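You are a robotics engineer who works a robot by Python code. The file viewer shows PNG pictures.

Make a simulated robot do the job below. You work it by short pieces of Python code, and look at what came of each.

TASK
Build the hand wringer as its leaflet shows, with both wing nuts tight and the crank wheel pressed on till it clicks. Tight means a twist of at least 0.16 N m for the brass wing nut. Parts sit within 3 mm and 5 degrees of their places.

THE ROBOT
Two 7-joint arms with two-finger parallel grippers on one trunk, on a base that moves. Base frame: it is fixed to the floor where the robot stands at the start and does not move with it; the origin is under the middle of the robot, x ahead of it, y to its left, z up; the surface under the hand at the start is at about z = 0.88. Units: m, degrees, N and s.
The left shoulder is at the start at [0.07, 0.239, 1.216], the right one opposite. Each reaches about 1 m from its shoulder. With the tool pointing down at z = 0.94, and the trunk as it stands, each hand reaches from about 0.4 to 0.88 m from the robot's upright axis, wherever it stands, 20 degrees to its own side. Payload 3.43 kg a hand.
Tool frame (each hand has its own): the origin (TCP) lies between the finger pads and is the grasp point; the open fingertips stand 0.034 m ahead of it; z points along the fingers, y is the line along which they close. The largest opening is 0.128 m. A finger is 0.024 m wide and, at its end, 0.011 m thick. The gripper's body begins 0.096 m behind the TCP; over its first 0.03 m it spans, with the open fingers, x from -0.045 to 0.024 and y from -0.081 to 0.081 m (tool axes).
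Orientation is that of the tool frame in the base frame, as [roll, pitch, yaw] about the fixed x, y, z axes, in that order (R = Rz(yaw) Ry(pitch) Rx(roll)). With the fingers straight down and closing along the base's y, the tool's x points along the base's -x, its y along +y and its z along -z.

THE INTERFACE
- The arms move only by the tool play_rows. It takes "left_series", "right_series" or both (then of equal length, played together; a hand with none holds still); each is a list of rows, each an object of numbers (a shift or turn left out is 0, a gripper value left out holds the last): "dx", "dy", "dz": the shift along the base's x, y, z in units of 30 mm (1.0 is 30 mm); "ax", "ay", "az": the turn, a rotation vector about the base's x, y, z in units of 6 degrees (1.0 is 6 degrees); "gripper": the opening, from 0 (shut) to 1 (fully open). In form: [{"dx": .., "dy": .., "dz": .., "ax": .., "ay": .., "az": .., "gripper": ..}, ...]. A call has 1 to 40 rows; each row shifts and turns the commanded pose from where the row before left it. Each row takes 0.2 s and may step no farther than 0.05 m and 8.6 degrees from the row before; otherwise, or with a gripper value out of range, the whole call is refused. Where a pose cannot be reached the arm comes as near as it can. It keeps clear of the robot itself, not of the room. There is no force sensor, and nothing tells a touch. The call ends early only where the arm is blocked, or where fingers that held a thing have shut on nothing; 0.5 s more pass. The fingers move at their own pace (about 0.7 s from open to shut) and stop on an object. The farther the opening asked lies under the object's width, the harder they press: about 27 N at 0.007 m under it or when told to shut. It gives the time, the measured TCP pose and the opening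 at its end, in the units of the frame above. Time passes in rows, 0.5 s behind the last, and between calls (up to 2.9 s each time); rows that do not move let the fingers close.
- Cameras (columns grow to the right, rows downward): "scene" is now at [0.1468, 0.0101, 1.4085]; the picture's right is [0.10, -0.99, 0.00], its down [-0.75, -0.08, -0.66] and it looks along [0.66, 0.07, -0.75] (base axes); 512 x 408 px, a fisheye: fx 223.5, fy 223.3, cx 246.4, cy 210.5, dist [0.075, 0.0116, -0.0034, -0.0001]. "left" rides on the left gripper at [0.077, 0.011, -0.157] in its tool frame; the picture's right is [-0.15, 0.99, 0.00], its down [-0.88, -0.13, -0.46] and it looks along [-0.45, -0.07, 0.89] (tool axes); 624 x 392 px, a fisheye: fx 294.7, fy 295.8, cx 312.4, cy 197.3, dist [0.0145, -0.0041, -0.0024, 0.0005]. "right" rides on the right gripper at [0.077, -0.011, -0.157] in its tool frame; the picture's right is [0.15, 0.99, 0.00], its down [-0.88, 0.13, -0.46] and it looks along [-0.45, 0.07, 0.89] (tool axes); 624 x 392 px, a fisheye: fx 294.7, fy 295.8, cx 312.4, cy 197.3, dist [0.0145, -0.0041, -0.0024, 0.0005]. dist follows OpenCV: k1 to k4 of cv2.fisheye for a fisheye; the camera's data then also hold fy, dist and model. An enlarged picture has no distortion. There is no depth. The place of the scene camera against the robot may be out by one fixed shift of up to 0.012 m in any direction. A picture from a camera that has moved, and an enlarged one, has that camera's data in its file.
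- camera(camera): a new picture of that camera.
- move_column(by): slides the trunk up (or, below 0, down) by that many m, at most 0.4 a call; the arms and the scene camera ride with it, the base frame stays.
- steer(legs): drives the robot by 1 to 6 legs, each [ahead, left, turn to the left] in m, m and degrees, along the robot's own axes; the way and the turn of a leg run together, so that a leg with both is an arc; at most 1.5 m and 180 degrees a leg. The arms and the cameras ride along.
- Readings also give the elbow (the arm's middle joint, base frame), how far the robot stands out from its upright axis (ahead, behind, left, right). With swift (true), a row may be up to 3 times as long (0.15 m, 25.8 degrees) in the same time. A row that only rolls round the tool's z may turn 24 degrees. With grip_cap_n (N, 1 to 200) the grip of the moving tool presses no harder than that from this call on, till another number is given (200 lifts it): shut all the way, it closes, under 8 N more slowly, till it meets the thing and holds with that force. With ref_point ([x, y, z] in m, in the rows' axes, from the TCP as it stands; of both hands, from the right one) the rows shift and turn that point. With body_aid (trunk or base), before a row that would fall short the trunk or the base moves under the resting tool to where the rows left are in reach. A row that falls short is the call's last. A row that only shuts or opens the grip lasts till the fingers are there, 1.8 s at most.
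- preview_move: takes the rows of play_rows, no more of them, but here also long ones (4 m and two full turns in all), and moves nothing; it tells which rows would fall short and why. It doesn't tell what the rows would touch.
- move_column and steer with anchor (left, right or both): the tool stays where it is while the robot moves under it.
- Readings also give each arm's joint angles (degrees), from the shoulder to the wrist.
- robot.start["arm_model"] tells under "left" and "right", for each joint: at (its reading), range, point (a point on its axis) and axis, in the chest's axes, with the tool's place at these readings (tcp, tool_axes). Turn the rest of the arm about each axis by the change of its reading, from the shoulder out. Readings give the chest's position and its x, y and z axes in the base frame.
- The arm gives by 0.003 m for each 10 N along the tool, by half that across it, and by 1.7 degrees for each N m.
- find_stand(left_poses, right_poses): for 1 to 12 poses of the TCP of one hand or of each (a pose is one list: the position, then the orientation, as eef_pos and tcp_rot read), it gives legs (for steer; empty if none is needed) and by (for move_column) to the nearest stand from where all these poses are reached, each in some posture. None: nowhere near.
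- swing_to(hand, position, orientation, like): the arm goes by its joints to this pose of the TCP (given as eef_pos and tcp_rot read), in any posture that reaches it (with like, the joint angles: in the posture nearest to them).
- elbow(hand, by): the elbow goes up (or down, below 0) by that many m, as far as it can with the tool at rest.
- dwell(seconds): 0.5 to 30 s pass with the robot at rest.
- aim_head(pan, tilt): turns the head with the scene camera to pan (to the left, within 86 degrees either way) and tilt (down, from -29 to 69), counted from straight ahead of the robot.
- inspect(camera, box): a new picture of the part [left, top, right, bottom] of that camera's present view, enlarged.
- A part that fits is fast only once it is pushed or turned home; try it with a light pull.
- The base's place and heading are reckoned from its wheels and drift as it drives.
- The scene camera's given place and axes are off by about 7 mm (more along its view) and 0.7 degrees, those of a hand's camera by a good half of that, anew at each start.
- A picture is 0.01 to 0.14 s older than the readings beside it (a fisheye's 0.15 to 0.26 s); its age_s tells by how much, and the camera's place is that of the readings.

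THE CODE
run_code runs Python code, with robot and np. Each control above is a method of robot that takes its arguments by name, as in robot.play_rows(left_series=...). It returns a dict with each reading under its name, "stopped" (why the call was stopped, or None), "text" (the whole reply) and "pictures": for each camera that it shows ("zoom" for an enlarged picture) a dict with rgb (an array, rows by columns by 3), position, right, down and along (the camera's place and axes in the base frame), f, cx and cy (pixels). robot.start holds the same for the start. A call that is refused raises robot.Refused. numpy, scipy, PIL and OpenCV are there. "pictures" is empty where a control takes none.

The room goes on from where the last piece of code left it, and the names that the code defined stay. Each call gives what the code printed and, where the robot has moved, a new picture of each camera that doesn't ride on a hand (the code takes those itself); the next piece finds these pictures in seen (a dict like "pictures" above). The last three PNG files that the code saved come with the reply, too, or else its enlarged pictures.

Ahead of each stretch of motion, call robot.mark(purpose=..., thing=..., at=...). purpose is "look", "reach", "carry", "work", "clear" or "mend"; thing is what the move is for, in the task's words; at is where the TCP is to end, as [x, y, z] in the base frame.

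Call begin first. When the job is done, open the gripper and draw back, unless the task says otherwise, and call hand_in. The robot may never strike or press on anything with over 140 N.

Request:
begin()

```text
The code runs in /workdir/runs/start0.
time_s: 0.0
left_eef_pos: [0.4568, 0.2565, 1.1857]
left_tcp_rot: [-179.9, 0.1, -179.9]
left_gripper_width: 0.128
left_joint angles: [112.3, 52.1, -81.7, 122.1, 115.9, -103.8, 74.3]
left_elbow: [0.3365, 0.5566, 1.3297]
right_eef_pos: [0.5095, -0.1128, 1.2229]
right_tcp_rot: [-179.9, 0.0, 179.8]
right_gripper_width: 0.128
right_joint angles: [118.9, 31.0, -89.3, 106.7, -61.8, 97.4, -102.3]
right_elbow: [0.4055, -0.4326, 1.4007]
trunk travel left (down, up): [-0.696, 0.244]
robot x, y, heading: [0.0019, 0.0027, -0.0]
stands out: [0.556, 0.299, 0.632, 0.497]
chest position: [0.0049, 0.0006, 1.2157]
chest axes: [[1.0, 0.0, -0.0038], [0.0, 1.0, -0.0006], [0.0038, 0.0006, 1.0]]
head pan, tilt: [5.8, 48.3]
at 0 s; pictures: scene
```

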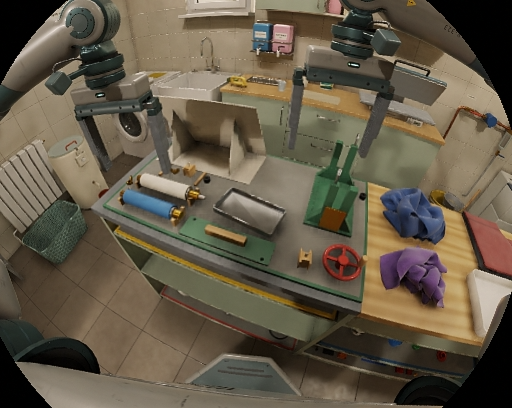

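```python
from PIL import Image
import cv2
print({k:(v if k not in('pictures','text') else None) for k,v in robot.start.items()})
def sv(p,name):
    Image.fromarray(p['rgb']).save(name)
def pinfo(p): return {k:(v if k!='rgb' else v.shape) for k,v in p.items()}
r=robot.inspect(camera='scene',box=[90,90,290,250]); sv(r['pictures']['zoom'],'a.png'); print(pinfo(r['pictures']['zoom']))
r=robot.inspect(camera='scene',box=[240,130,400,300]); sv(r['pictures']['zoom'],'b.png')
r=robot.camera(camera='left'); sv(r['pictures']['left'],'c.png');print(pinfo(r['pictures']['left']))
```

```text
{'stopped': None, 'text': None, 'time_s': 0.0, 'left_eef_pos': [0.4568, 0.2565, 1.1857], 'left_tcp_rot': [-179.9, 0.1, -179.9], 'left_gripper_width': 0.128, 'left_joint angles': [112.3, 52.1, -81.7, 122.1, 115.9, -103.8, 74.3], 'left_elbow': [0.3365, 0.5566, 1.3297], 'right_eef_pos': [0.5095, -0.1128, 1.2229], 'right_tcp_rot': [-179.9, 0.0, 179.8], 'right_gripper_width': 0.128, 'right_joint angles': [118.9, 31.0, -89.3, 106.7, -61.8, 97.4, -102.3], 'right_elbow': [0.4055, -0.4326, 1.4007], 'trunk travel left (down, up)': [-0.696, 0.244], 'robot x, y, heading': [0.0019, 0.0027, -0.0], 'stands out': [0.556, 0.299, 0.632, 0.497], 'chest position': [0.0049, 0.0006, 1.2157], 'chest axes': [[1.0, 0.0, -0.0038], [0.0, 1.0, -0.0006], [0.0038, 0.0006, 1.0]], 'head pan, tilt': [5.8, 48.3], 'pictures': None, 'arm_model': {'left': {'at': [112.34, 52.09, -81.71, 122.1, 115.89, -103.83, 74.31], 'range': [[-66.0, 170.0], [-23.0, 147.0], [-147.0, 147.0], [2.0, 144.0], [-164.0, 164.0], [-115.0, 115.0], [-172.0, 172.0]], 'point': [[0.0654, 0.1626, 0.0007], [0.0654, 0.2387, 0.0008], [0.1383, 0.3401, 0.0311], [0.3302, 0.5568, 0.116], [0.3857, 0.4674, 0.156], [0.4457, 0.2535, 0.2111], [0.4461, 0.2535, 0.1561]], 'axis':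 [[0.0, -1.0, -0.0006], [-0.3836, -0.0006, 0.9235], [-0.5674, -0.7889, -0.2362], [0.4847, -0.0881, -0.8702], [-0.2624, 0.9344, -0.2408], [-0.9623, -0.2719, -0.0068], [-0.007, -0.0002, 1.0]], 'slides': [False, False, False, False, False, False, False], 'tcp': [0.4474, 0.2536, -0.0249], 'tool_axes': [[-1.0, -0.0016, -0.007], [-0.0016, 1.0, 0.0002], [0.007, 0.0002, -1.0]]}, 'right': {'at': [118.93, 31.01, -89.31, 106.67, -61.76, 97.42, -102.26], 'range': [[-66.0, 170.0], [-23.0, 147.0], [-147.0, 147.0], [2.0, 144.0], [-164.0, 164.0], [-115.0, 115.0], [-172.0, 172.0]], 'point': [[0.0654, -0.164, 0.0005], [0.0654, -0.2402, 0.0005], [0.1616, -0.3064, 0.0541], [0.4005, -0.433, 0.1877], [0.4508, -0.3368, 0.2174], [0.499, -0.1151, 0.2474], [0.4994, -0.115, 0.1924]], 'axis': [[0.0, -1.0, -0.0006], [0.4871, 0.0005, -0.8734], [0.7485, -0.5155, 0.4171], [-0.4925, -0.0109, 0.8703], [0.2107, 0.9687, 0.1313], [-0.977, 0.2134, -0.0065], [0.0068, 0.0007, -1.0]], 'slides': [False, False, False, False, False, False, False], 'tcp': [0.5006, -0.1149, 0.0114], 'tool_axes': [[-1.0, 0.001, -0.0068], [0.001, 1.0, 0.0007], [0.0068, 0.0007, -1.0]]}}}
{'position': array([0.1468, 0.0101, 1.4085]), 'right': array([ 1.004e-01, -9.949e-01,  2.000e-04]), 'down': array([-0.7453, -0.0754, -0.6624]), 'along': array([ 0.6591,  0.0664, -0.7491]), 'f': 469.8, 'cx': 411.6, 'cy': 366.5, 'age_s': 0.228, 'rgb': (512, 512, 3)}
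{'position': array([0.3802, 0.2675, 1.3428]), 'right': array([ 0.1452,  0.9894, -0.0016]), 'down': array([ 0.8814, -0.1286,  0.4545]), 'along': array([ 0.4495, -0.0674, -0.8907]), 'f': 294.7, 'cx': 312.4, 'cy': 197.3, 'fy': 295.8, 'dist': array([ 0.0145, -0.0041, -0.0024,  0.0005]), 'model': 'fisheye', 'age_s': 0.168, 'rgb': (392, 624, 3)}
at 0 s; pictures: a.png, b.png, c.png
```

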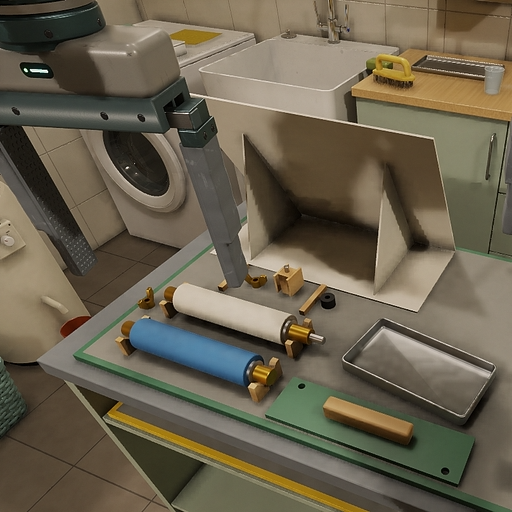

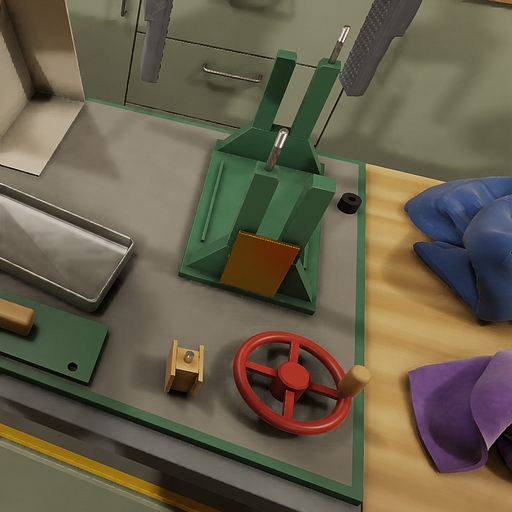

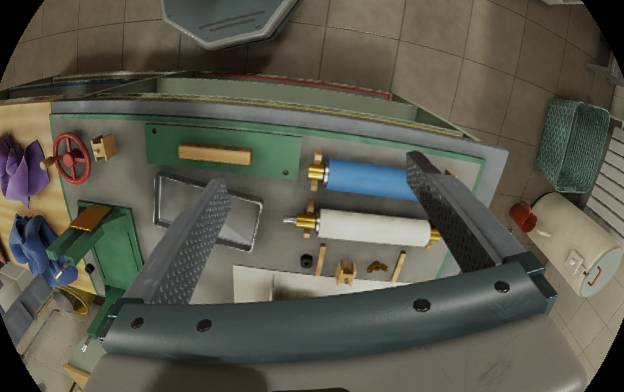

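```python
r=robot.camera(camera='right'); sv(r['pictures']['right'],'c.png');print(pinfo(r['pictures']['right']))
r=robot.inspect(camera='scene',box=[140,80,290,200]); sv(r['pictures']['zoom'],'a.png')
r=robot.camera(camera='scene'); p=r['pictures']['scene']; print(pinfo(p))
Image.fromarray(p['rgb']).resize((1280,1020),Image.LANCZOS).save('b.png')
```

```text
{'position': array([ 0.4322, -0.124 ,  1.3787]), 'right': array([-1.449e-01,  9.895e-01, -6.000e-04]), 'down': array([0.8809, 0.1294, 0.4553]), 'along': array([ 0.4506,  0.0654, -0.8903]), 'f': 294.7, 'cx': 312.4, 'cy': 197.3, 'fy': 295.8, 'dist': array([ 0.0145, -0.0041, -0.0024,  0.0005]), 'model': 'fisheye', 'age_s': 0.249, 'rgb': (392, 624, 3)}
{'position': array([0.1468, 0.0101, 1.4085]), 'right': array([ 1.004e-01, -9.949e-01,  2.000e-04]), 'down': array([-0.7453, -0.0754, -0.6624]), 'along': array([ 0.6591,  0.0664, -0.7491]), 'f': 223.5, 'cx': 246.4, 'cy': 210.5, 'fy': 223.3, 'dist': array([ 0.075 ,  0.0116, -0.0034, -0.0001]), 'model': 'fisheye', 'age_s': 0.228, 'rgb': (408, 512, 3)}
at 0 s; pictures: c.png, a.png, b.png
```

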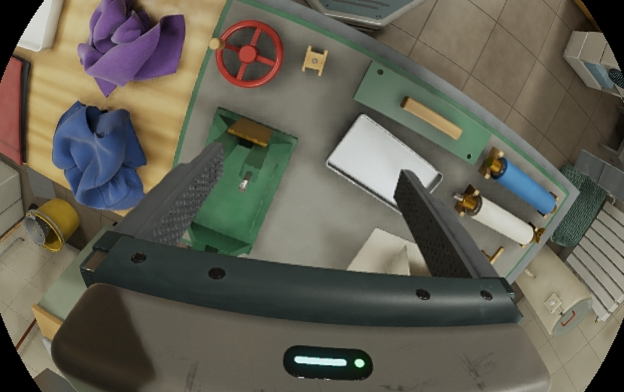

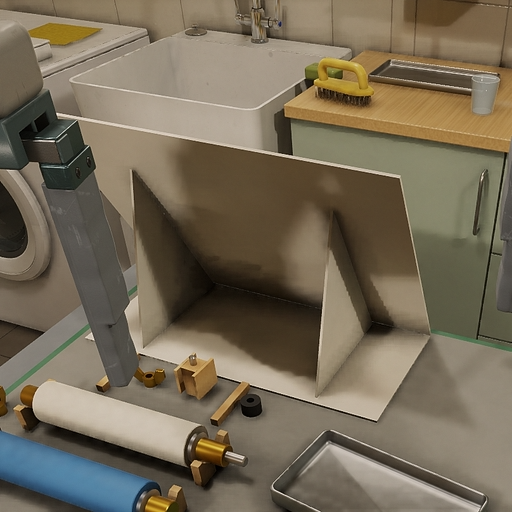

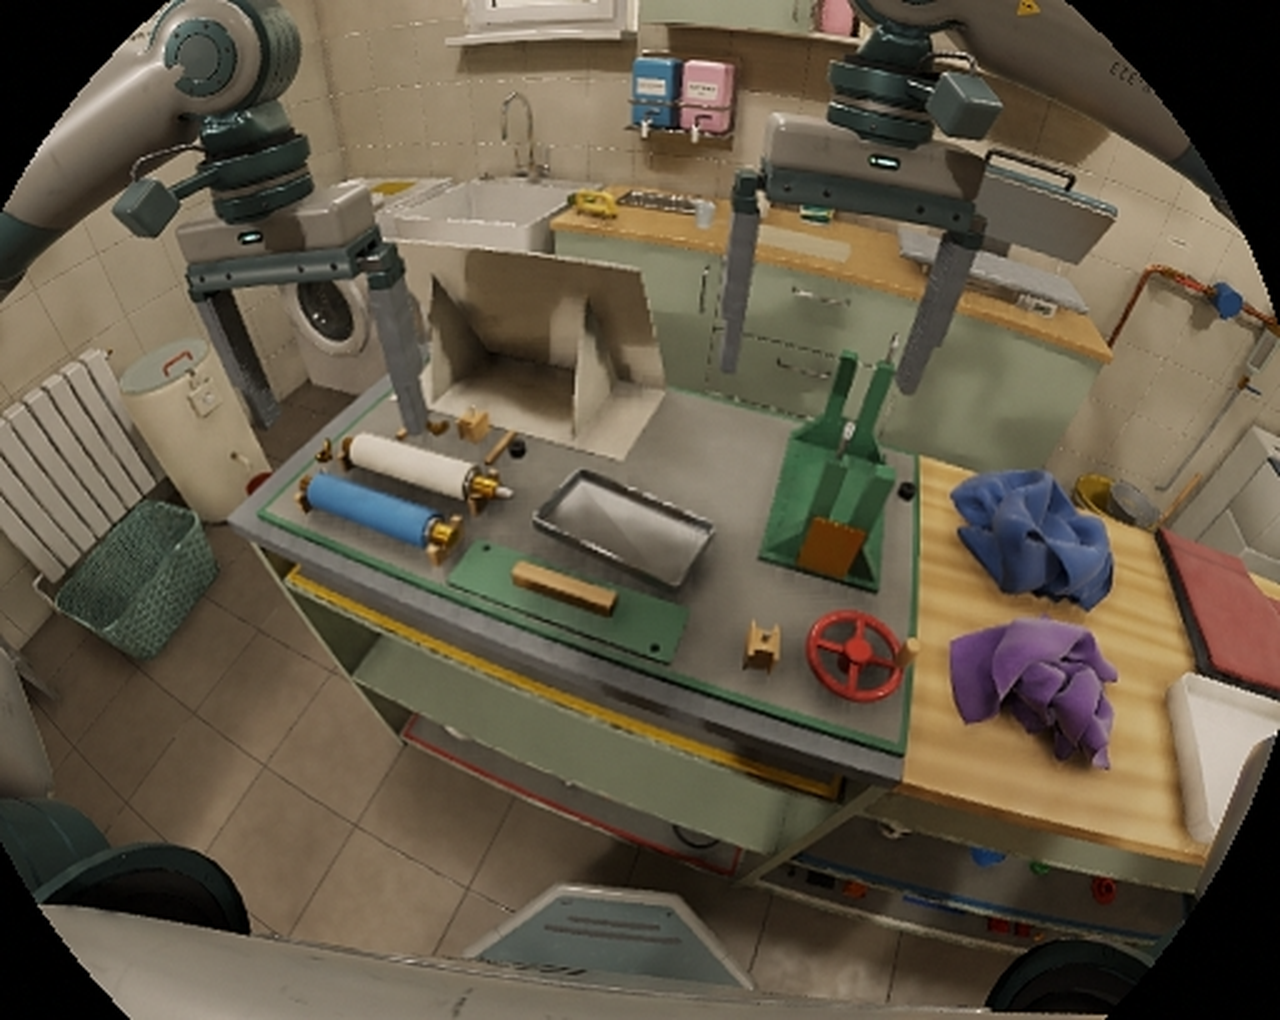

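```python
from scipy.spatial.transform import Rotation as Rot
from PIL import ImageDraw
def ray(p,u,v):
    fx=p['f']; fy=p.get('fy',fx)
    x=(u-p['cx'])/fx; y=(v-p['cy'])/fy
    if p.get('model')=='fisheye':
        td=np.hypot(x,y); k=p['dist']; t=td
        for i in range(20):
            f=t*(1+k[0]*t**2+k[1]*t**4+k[2]*t**6+k[3]*t**8)-td
            df=1+3*k[0]*t**2+5*k[1]*t**4+7*k[2]*t**6+9*k[3]*t**8
            t-=f/df
        d=np.array([x/td*np.sin(t),y/td*np.sin(t),np.cos(t)]) if td>1e-9 else np.array([0,0,1.])
    else:
        d=np.array([x,y,1.]); d/=np.linalg.norm(d)
    w=d[0]*np.array(p['right'])+d[1]*np.array(p['down'])+d[2]*np.array(p['along'])
    return np.array(p['position'],float), w/np.linalg.norm(w)
def proj(p,P):
    P=np.asarray(P,float); d=P-np.array(p['position'])
    x=d@np.array(p['right']); y=d@np.array(p['down']); z=d@np.array(p['along'])
    fx=p['f']; fy=p.get('fy',fx)
    if p.get('model')=='fisheye':
        r=np.hypot(x,y); t=np.arctan2(r,z); k=p['dist']
        td=t*(1+k[0]*t**2+k[1]*t**4+k[2]*t**6+k[3]*t**8)
        s=td/np.maximum(r,1e-12)
        return np.stack([p['cx']+fx*x*s,p['cy']+fy*y*s],-1)
    return np.stack([p['cx']+fx*x/z,p['cy']+fy*y/z],-1)
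def onz(p,u,v,z):
    o,d=ray(p,u,v); return o+d*(z-o[2])/d[2]
def tri(obs):
    A=np.zeros((3,3));b=np.zeros(3); rs=[]
    for p,u,v in obs:
        o,d=ray(p,u,v); M=np.eye(3)-np.outer(d,d); A+=M; b+=M@o; rs.append((o,M))
    X=np.linalg.solve(A,b)
    return X,[round(float(np.linalg.norm(M@(X-o)))*1000,1) for o,M in rs]
def ortho(p,z,x0,x1,y0,y1,res=0.001,grid=0.05):
    # picture: up = +x, left=+y
    xs=np.arange(x1,x0,-res); ys=np.arange(y1,y0,-res)
    X,Y=np.meshgrid(xs,ys,indexing='ij')
    uv=proj(p,np.stack([X,Y,np.full_like(X,z)],-1)).astype(np.float32)
    im=cv2.remap(p['rgb'],uv[...,0],uv[...,1],cv2.INTER_CUBIC)
    im=Image.fromarray(im); d=ImageDraw.Draw(im,'RGBA')
    if grid:
        for x in np.arange(np.ceil(x0/grid)*grid,x1,grid):
            r=(x1-x)/res; d.line([(0,r),(im.width,r)],fill=(255,255,0,70)); d.text((0,r),'%.2f'%x,fill=(255,255,0,255))
        for y in np.arange(np.ceil(y0/grid)*grid,y1,grid):
            c=(y1-y)/res; d.line([(c,0),(c,im.height)],fill=(255,255,0,70)); d.text((c,0),'%.2f'%y,fill=(255,255,0,255))
    return im
S0=robot.camera(camera='scene')['pictures']['scene']
L0=robot.camera(camera='left')['pictures']['left']
R0=robot.camera(camera='right')['pictures']['right']
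ortho(S0,0.88,0.2,1.1,-0.4,0.7).save('a.png')
ortho(L0,0.88,0.2,1.1,-0.4,0.7).save('b.png')
ortho(R0,0.88,0.2,1.1,-0.4,0.7).save('c.png')
```

```text
at 0 s; pictures: a.png, b.png, c.png
```

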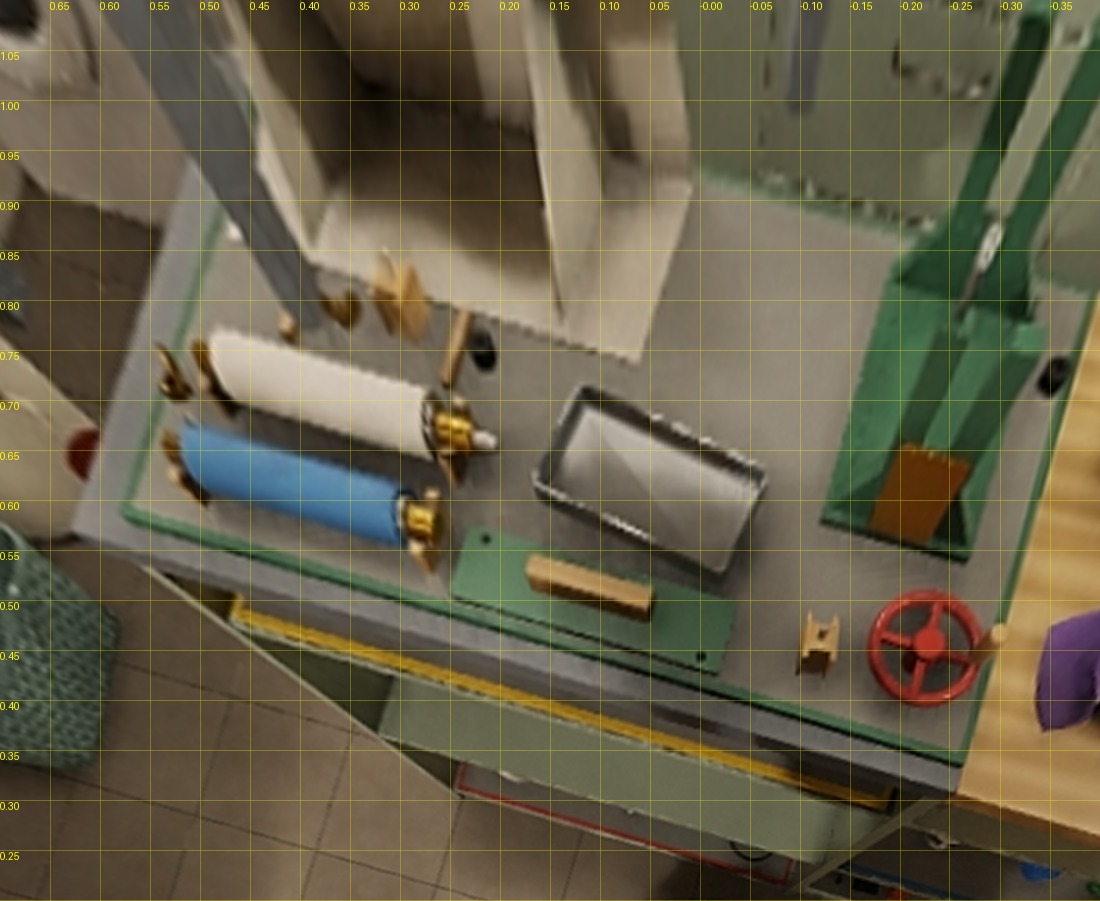

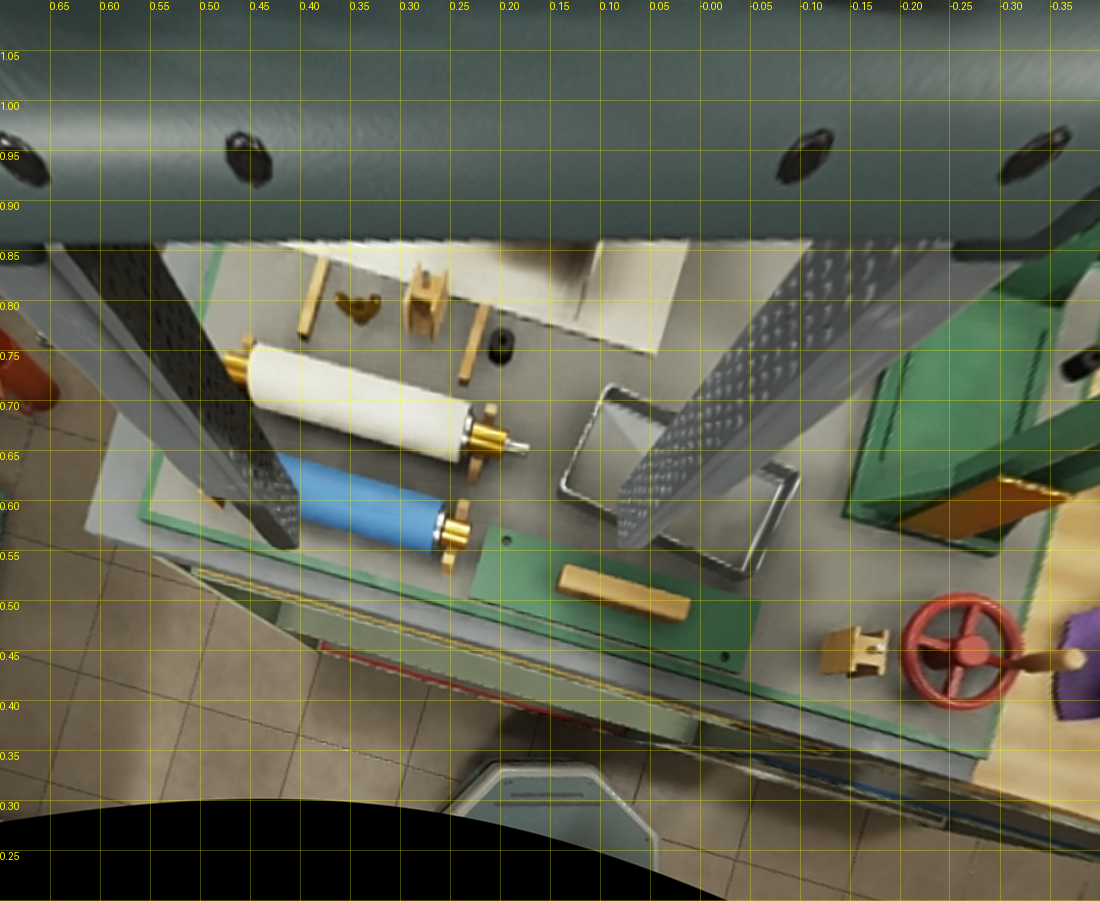

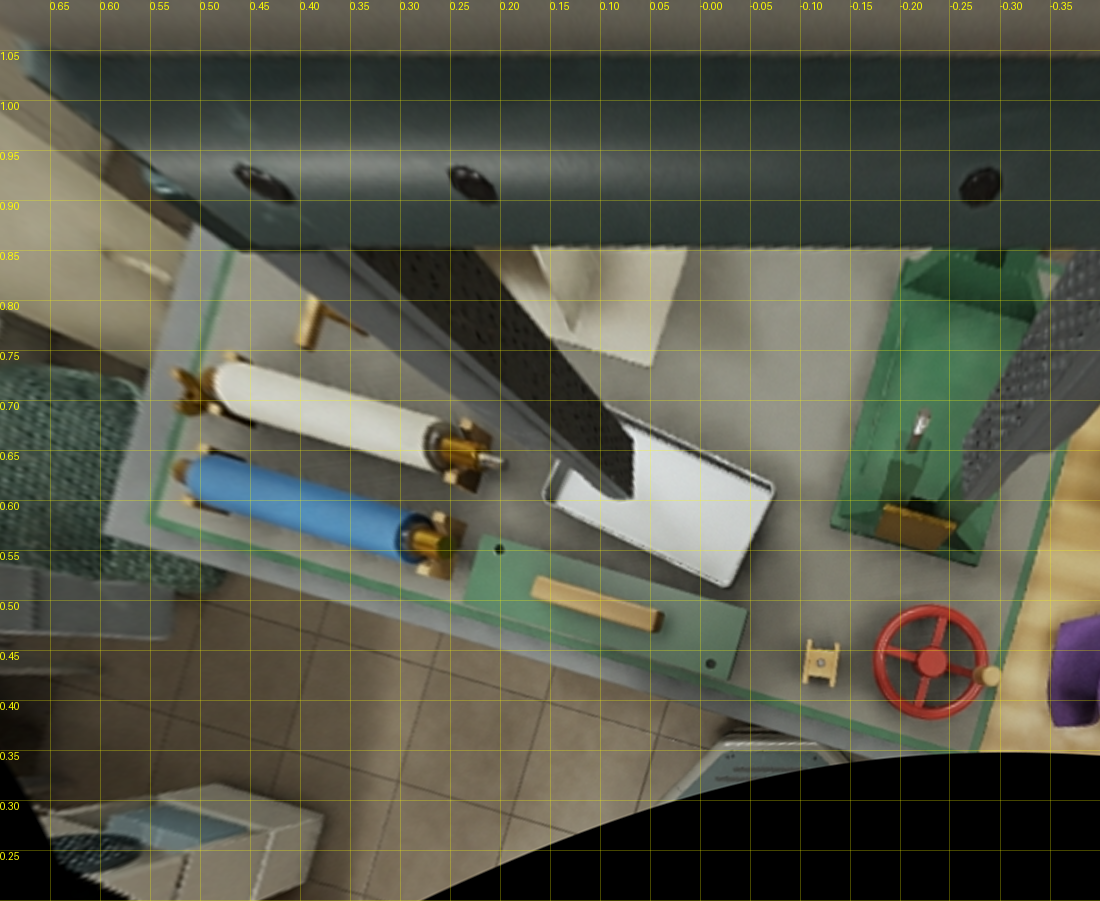

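```python
def zoom(cam,box,name=None):
    p=robot.inspect(camera=cam,box=[int(round(b)) for b in box])['pictures']['zoom']
    if name: sv(p,name)
    return p
Z=zoom('scene',[140,80,290,200])
A=onz(Z,378,420,0.88);B=onz(Z,430,333,0.88);print(A,B)
d=(B-A)/np.linalg.norm(B-A); n=np.array([-d[1],d[0],0]); print(np.degrees(np.arctan2(d[1],d[0])))
d=np.array([.961,-.276,0]);n=np.array([-d[1],d[0],0])
o,r_=ray(Z,400,176); T=o+r_*((A-o)@n)/(r_@n); print(T,(T-B)@d, np.linalg.norm(T-B))
print(onz(Z,57,114,T[2]))
zoom('scene',[295,135,380,240],'a.png');zoom('scene',[290,230,370,290],'b.png');zoom('scene',[160,155,220,215],'c.png')
```

```text
[0.73606405 0.0586058  0.88      ] [0.91984528 0.00403727 0.88      ]
-16.537267913483028
[0.78335671 0.04502331 1.14386046] -0.14247765614758617 0.29988551709778855
[0.90442813 0.43034744 1.14386046]
at 0 s; pictures: a.png, b.png, c.png
```

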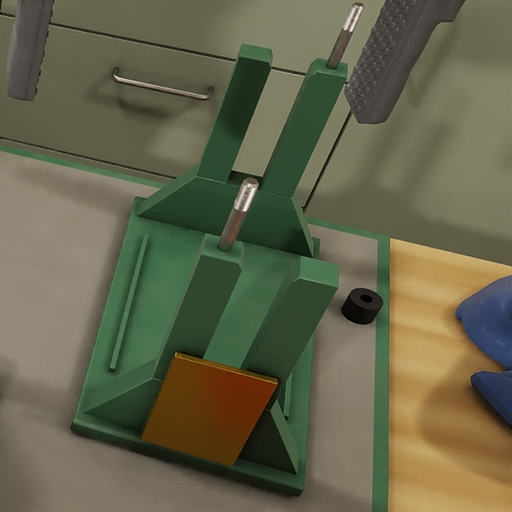

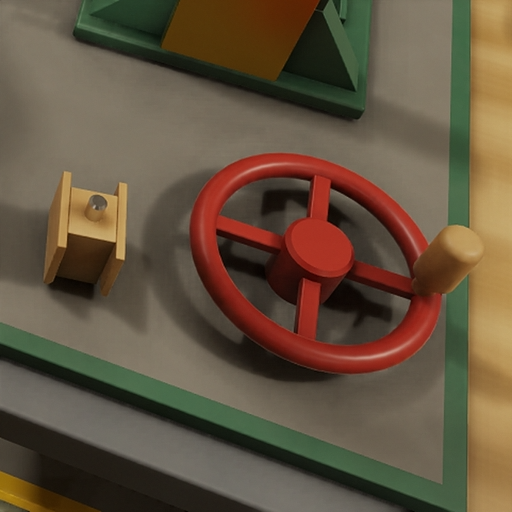

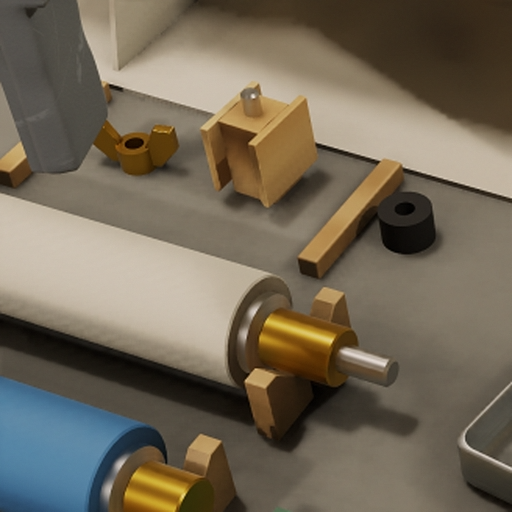

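```python
print(onz(S0,221,90,0.9),onz(S0,443,143,0.9))
print('cab floor',onz(S0,162,297,0.0),onz(S0,293,354,0.0))
ortho(S0,0.0,-0.3,2.7,-1.5,2.0,res=0.003,grid=0.25).save('a.png')
zoom('scene',[130,250,350,408],'b.png')
zoom('left',[130,0,450,160],'c.png')
for p in ([0.85,0.22,1.25,180,0,-16],[0.82,0.22,1.25,180,0,-16],[0.78,0.22,1.25,180,0,-16]):
    print(robot.find_stand(left_poses=[p])['text'])
```

```text
[1.67134554 0.33838905 0.9       ] [ 1.24779946 -1.05820628  0.9       ]
cab floor [0.56634823 0.61531808 0.        ] [ 0.30692572 -0.24565519  0.        ]
legs: [[0.075, 0.075, 0.0], [0.0, 0.0, -30.0]]
by: 0.1
legs: [[0.075, 0.075, 0.0], [0.0, 0.0, -30.0]]
by: 0.1
legs: [[0.075, 0.075, 0.0], [0.0, 0.0, -15.0]]
by: 0.1
at 0 s; pictures: scene, a.png, b.png, c.png
```

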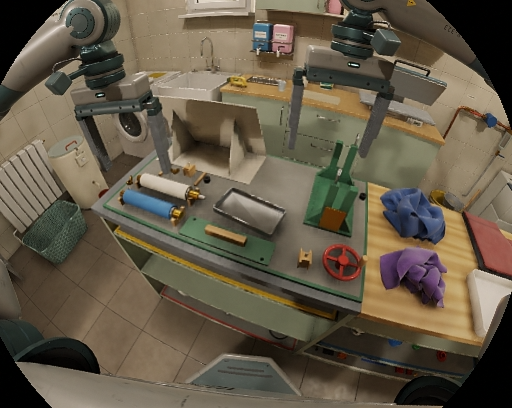

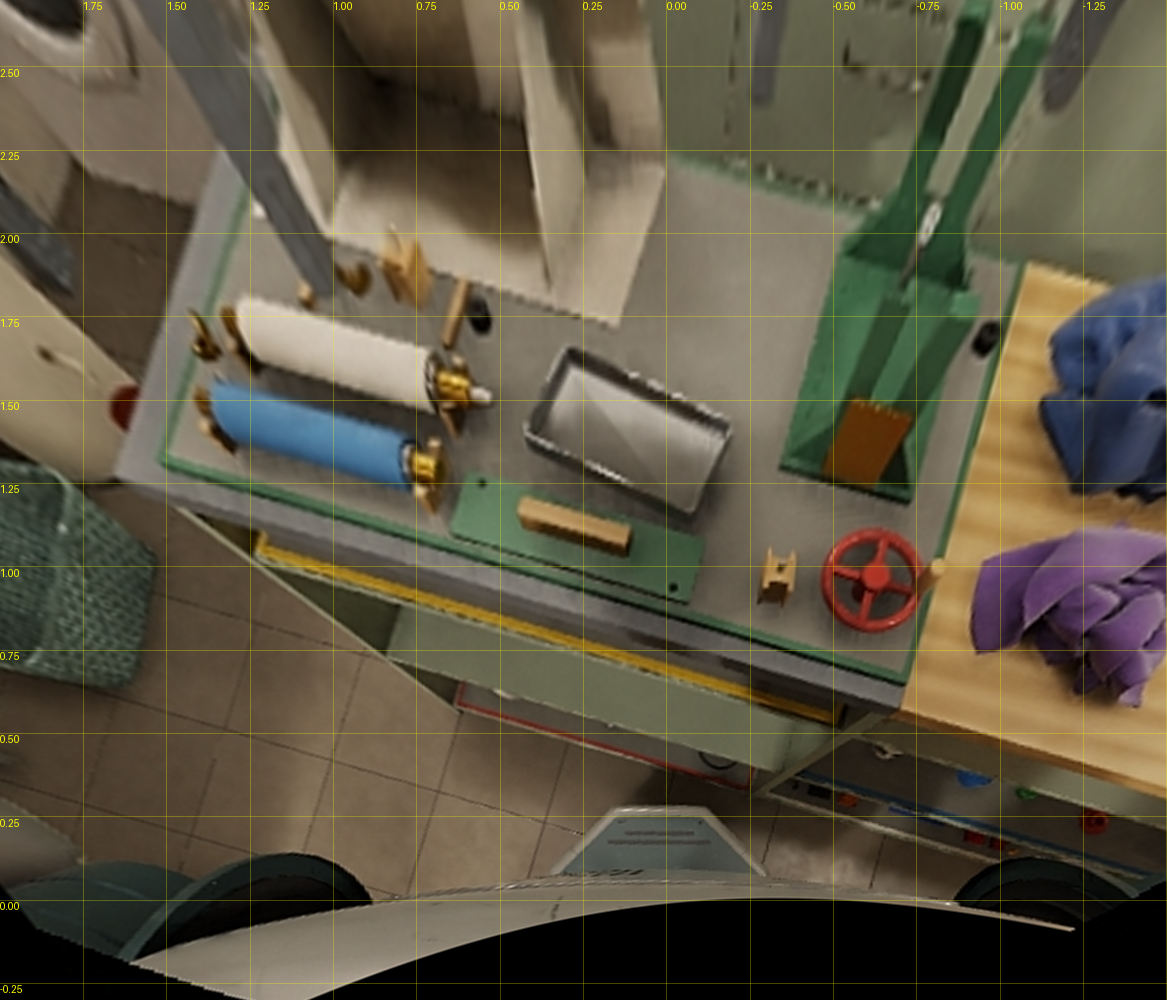

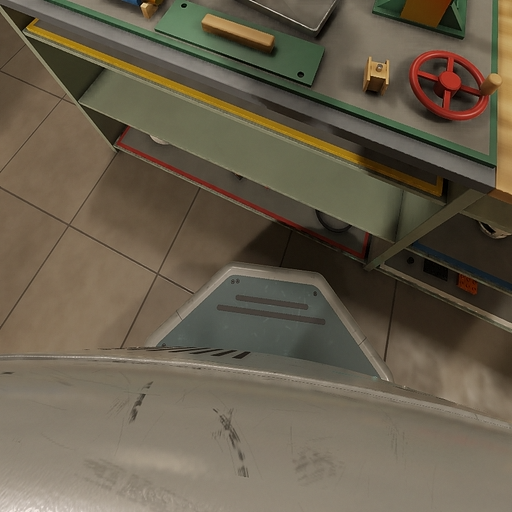

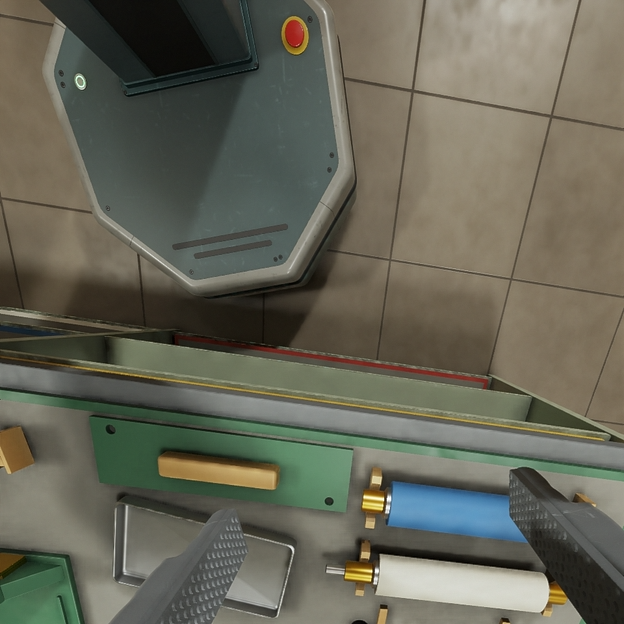

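```python
Zb=zoom('scene',[130,250,350,408]);Zc=zoom('left',[130,0,450,160])
print(tri([(Zb,232,263),(Zc,300,283)]),tri([(Zb,324,273),(Zc,190,292)]))
zb=tri([(Zb,232,263),(Zc,300,283)])[0][2]
for uv in [(300,283),(190,292),(355,178),(338,8),(94,218),(44,68)]:
    P=onz(Zc,*uv,zb); print(P.round(3),np.hypot(*P[:2]).round(3))
AM=robot.start['arm_model']
def fk(hand,q,full=False):
    m=AM[hand]; R=np.eye(3); t=np.zeros(3); pts=[];axs=[]
    for i in range(7):
        a=np.array(m['axis'][i]);a=a/np.linalg.norm(a); p=np.array(m['point'][i])
        pts.append(R@p+t); axs.append(R@a)
        Ri=Rot.from_rotvec(a*np.radians(q[i]-m['at'][i])).as_matrix()
        t=R@(p-Ri@p)+t; R=R@Ri
    P=R@np.array(m['tcp'])+t; Rt=R@np.array(m['tool_axes']).T
    return (P,Rt,np.array(pts),np.array(axs)) if full else (P,Rt)
print(fk('left',robot.start['left_joint angles']))
for e in (2,10,20,30,144):
    q=list(robot.start['left_joint angles']);q[3]=e
    P,Rt,pts,axs=fk('left',q,True); print(e,np.linalg.norm(pts[5]-pts[1]),np.linalg.norm(pts[5]-P))
zoom('right',[170,90,310,260],'a.png');zoom('right',[200,5,340,110],'b.png');zoom('left',[280,130,450,300],'c.png')
```

```text
(array([0.27172521, 0.12513478, 0.16721603]), [11.3, 11.3]) (array([ 0.26358108, -0.10743609,  0.2621063 ]), [8.6, 8.6])
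[0.281 0.118 0.167] 0.304
[ 0.26  -0.146  0.167] 0.299
[0.106 0.278 0.167] 0.298
[-0.148  0.286  0.167] 0.322
[ 0.091 -0.312  0.167] 0.324
[-0.153 -0.305  0.167] 0.341
(array([ 0.4473789 ,  0.25351193, -0.02511653]), array([[-1.00000405e+00, -1.50060921e-03,  6.41898039e-03],
       [-1.50531099e-03,  1.00000004e+00, -5.15096722e-04],
       [-6.41788673e-03, -5.13527181e-04, -1.00000379e+00]]))
2 0.7660288771004183 0.23600614398879713
10 0.7678186026695225 0.23600614398879702
20 0.7648707510066207 0.23600614398879702
30 0.7561857562571279 0.23600614398879705
144 0.3109051083272744 0.23600614398879705
at 0 s; pictures: a.png, b.png, c.png
```

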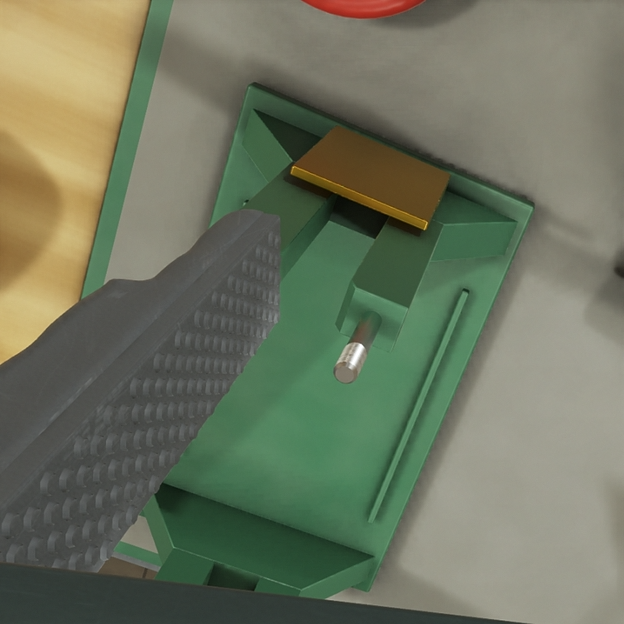

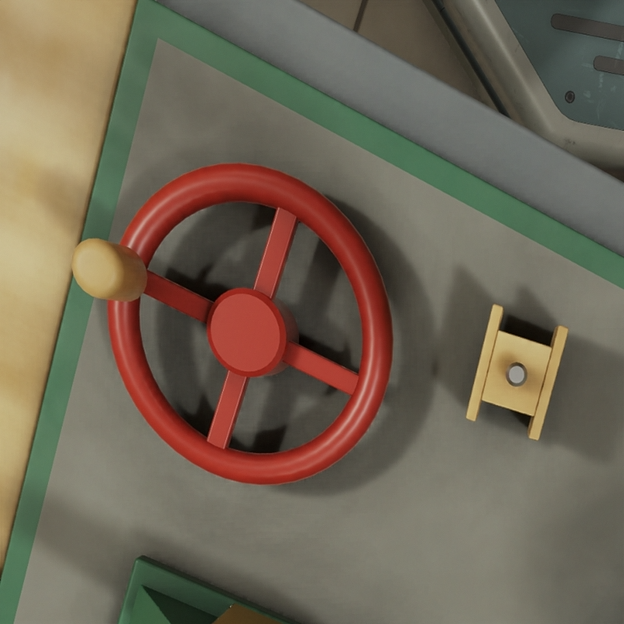

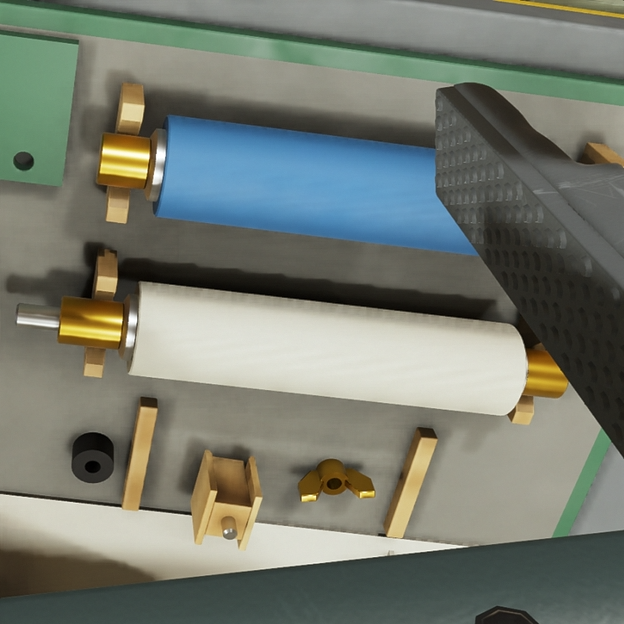

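```python
np.set_printoptions(precision=4,suppress=True,linewidth=150)
Zs=zoom('scene',[295,135,380,240]);Zr=zoom('right',[170,90,310,260]);Zl=zoom('left',[30,185,170,365],'a.png')
for nm,a,b in [('stud near top',(250,184),(346,373)),('base NL top',(72,424),(533,206)),('base NR top',(303,487),(250,84)),('brass TL',(176,353),(427,224)),('brass TR',(278,378),(292,169)),('rail near',(112,368),(465,291)),('rail far',(146,235),(372,520)),('base FL',(135,198),(369,590))]:
    print(nm,tri([(Zs,*a),(Zr,*b)]))
zoom('scene',[110,160,170,220],'b.png')
zoom('scene',[170,180,295,275],'c.png')
```

```text
stud near top (array([ 0.5822, -0.1786,  1.0888]), [3.0, 3.0])
base NL top (array([ 0.5775, -0.1253,  0.8805]), [3.9, 3.9])
base NR top (array([ 0.5345, -0.2695,  0.8883]), [3.6, 3.6])
brass TL (array([ 0.5651, -0.1692,  0.9726]), [3.3, 3.3])
brass TR (array([ 0.5487, -0.2263,  0.9751]), [3.5, 3.5])
rail near (array([ 0.6274, -0.156 ,  0.887 ]), [3.8, 3.8])
rail far (array([ 0.7898, -0.2008,  0.8785]), [3.0, 3.0])
base FL (array([ 0.8552, -0.2021,  0.8658]), [3.0, 3.0])
at 0 s; pictures: a.png, b.png, c.png
```

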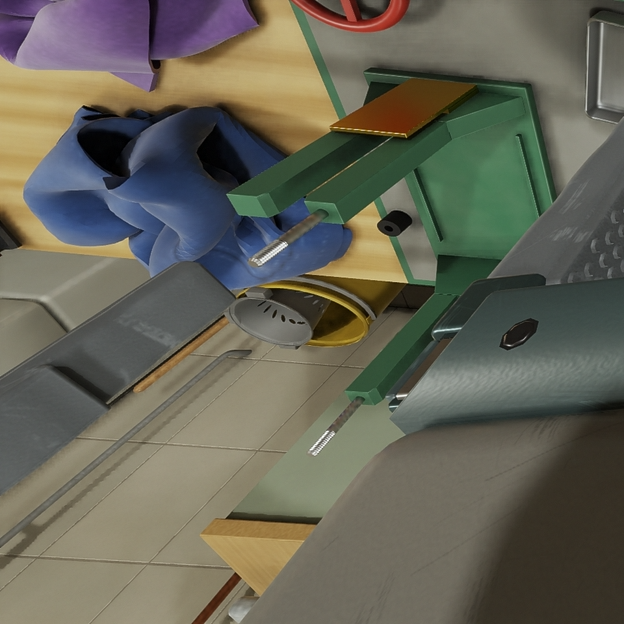

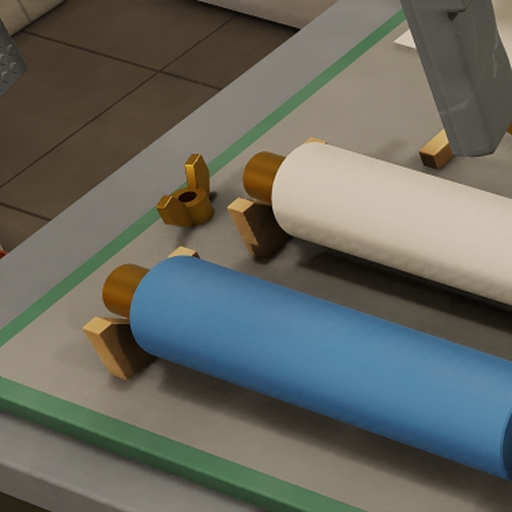

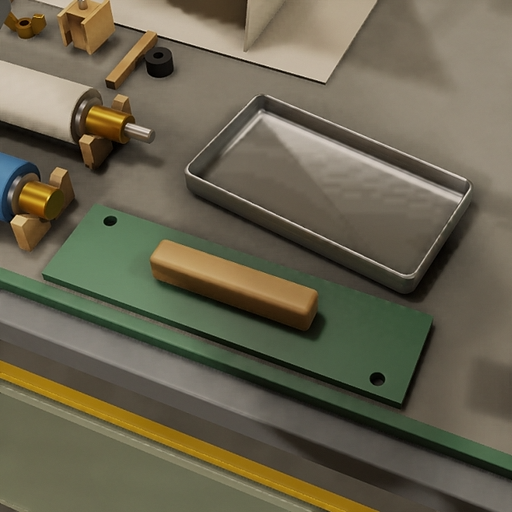

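```python
from scipy.optimize import least_squares
def Rz(a): return Rot.from_euler('z',a,degrees=True).as_matrix()
def Rx(a): return Rot.from_euler('x',a,degrees=True).as_matrix()
def Ry(a): return Rot.from_euler('y',a,degrees=True).as_matrix()
def Rax(ax,a): ax=np.array(ax,float); return Rot.from_rotvec(ax/np.linalg.norm(ax)*np.radians(a)).as_matrix()
def E2R(e): return Rot.from_euler('xyz',e,degrees=True).as_matrix()
def R2E(R): return Rot.from_matrix(R).as_euler('xyz',degrees=True)
def down(yaw): return Rz(yaw)@Rx(180)   # yaw = heading of tool x (camera side)
TA=-16.3
def T2B(u,v,z): return Rz(TA)@np.array([u,v,z])
def B2T(P): return Rz(-TA)@np.array(P)
def ik(hand,P,R,q0,cp,cR):
    Pc=cR.T@(np.array(P)-cp); Rc=cR.T@R; rg=np.array(AM[hand]['range']); q0=np.clip(q0,rg[:,0]+2.1,rg[:,1]-2.1)
    def f(q):
        p,r=fk(hand,q); return np.r_[(p-Pc)*1000,Rot.from_matrix(r@Rc.T).as_rotvec()*300,(q-q0)*0.01]
    s=least_squares(f,q0,bounds=(rg[:,0]+2,rg[:,1]-2)); return s.x,np.linalg.norm(s.fun[:6])
def test(stand,poses,hand='left',q=None):
    cp=T2B(stand[0],stand[1],stand[3]); cR=Rz(TA+stand[2]); q=np.array(robot.start[hand+'_joint angles']) if q is None else q
    for nm,(u,v,z),R in poses:
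        q,e=ik(hand,T2B(u,v,z),Rz(TA)@R,q,cp,cR); print(nm.ljust(10),q.round(0),round(e,1))
poses=[('pre',(.6,.3,1.25),down(80)),('look',(.85,.44,1.24),Ry(12)@down(0)),('tray',(.575,.207,.92),down(82)),('trayP',(.73,-.03,.93),down(180)),('white',(.56,.514,.92),down(90)),('over',(.73,-.03,1.14),down(180)),('blue',(.455,.516,.92),down(90)),
('blk1',(.675,.475,.93),down(180)),('far',(.85,-.03,1.12),down(90)),('blk2',(.456,0,.93),down(180)),('near',(.61,-.03,1.05),down(90)),('rub2',(.79,-.138,.92),down(90)),('bar',(.453,.234,.93),down(90)),('nut1',(.54,.686,.92),down(140)),('nutfar',(.85,-.06,1.13),down(180)),('nutfar2',(.85,-.06,1.13),down(60))]
test((0.04,0.05,-25,1.30),poses)
```

```text
pre        [ 112.   80.  -82.  120.  109. -113.  -31.] 0.0
look       [ 114.   58. -107.   43.   97. -113. -170.] 9.7
tray       [  80.   70. -105.  128.   72.  -73.  -12.] 0.0
trayP      [ 80.  35. -95.  86.  83. -79.  77.] 0.0
white      [  71.  106. -101.  114.   82.  -61.  -55.] 0.0
over       [102.  36. -99.  88. 100. -89.  76.] 0.0
blue       [  74.  118. -110.  128.   74.  -59.  -52.] 0.0
blk1       [  81.   92. -103.  100.   86.  -69.   34.] 0.0
far        [ 96.  27. -95.  57.  96. -92. -36.] 0.0
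blk2       [ 62.  36. -83. 133.  67. -98. 118.] 0.0
near       [  78.   38.  -76.  112.   83. -100.    7.] 0.0
rub2       [ 75.  16. -82.  53.  76. -85. -28.] 0.0
bar        [ 69.  76. -99. 142.  67. -76.   3.] 29.5
nut1       [  80.  113. -109.   92.   93.  -61.  -38.] 0.0
nutfar     [ 101.   22. -105.   52.  105.  -88.   53.] 0.0
nutfar2    [  99.   23. -100.   52.  101.  -90.  -67.] 0.0
at 0 s; pictures: none, as the robot has not moved
```

```python
import time
t0=time.time()
def cam(c): return robot.camera(camera=c)['pictures'][c]
def zat(c,P,size,name=None,p=None):
    p=p or cam(c); uv=proj(p,P); d=np.linalg.norm(np.array(P)-p['position']); h=max(size/2/d*p['f'],12)
    H,W=p['rgb'].shape[:2]
    box=[max(0,uv[0]-h),max(0,uv[1]-h),min(W,uv[0]+h),min(H,uv[1]+h)]
    return zoom(c,box,name)
V0={}
items={'wheel':([.44,-.225,.91],.17),'blk2':([.44,-.12,.9],.08),'fnear':([.575,-.2,.98],.26),'ffar':([.81,-.27,.98],.26),'tray':([.61,.04,.89],.27),'bar':([.5,.1,.89],.32),'shaft':([.65,.22,.91],.1),'blk1':([.78,.28,.9],.1),'nut2':([.78,.35,.89],.08),'nut1':([.71,.52,.89],.08),'rub2':([.72,-.35,.89],.08),'rollers':([.63,.35,.91],.36)}
for c,p in (('scene',S0),('left',L0),('right',R0)):
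    for k,(P,s) in items.items():
        try: V0[c,k]=zat(c,P,s,p=p)
        except Exception as e: print(c,k,e)
print(time.time()-t0)
def mont(ps,name,n=None,size=None):
    ims=[Image.fromarray(p['rgb']) if isinstance(p,dict) else p for p in ps]
    if size: ims=[i.resize((size,size*i.height//i.width),Image.LANCZOS) for i in ims]
    n=n or len(ims); w=max(i.width for i in ims); h=max(i.height for i in ims)
    M=Image.new('RGB',(w*n,h*((len(ims)+n-1)//n)))
    for k,i in enumerate(ims): M.paste(i,((k%n)*w,(k//n)*h))
    M.save(name)
mont([V0[c,'wheel'] for c in('scene','left','right')],'a.png')
mont([V0[c,'shaft'] for c in('scene','left','right')],'b.png')
mont([V0[c,'blk2'] for c in('scene','left','right')],'c.png')
```

```text
63.249292850494385
at 0 s; pictures: a.png, b.png, c.png
```

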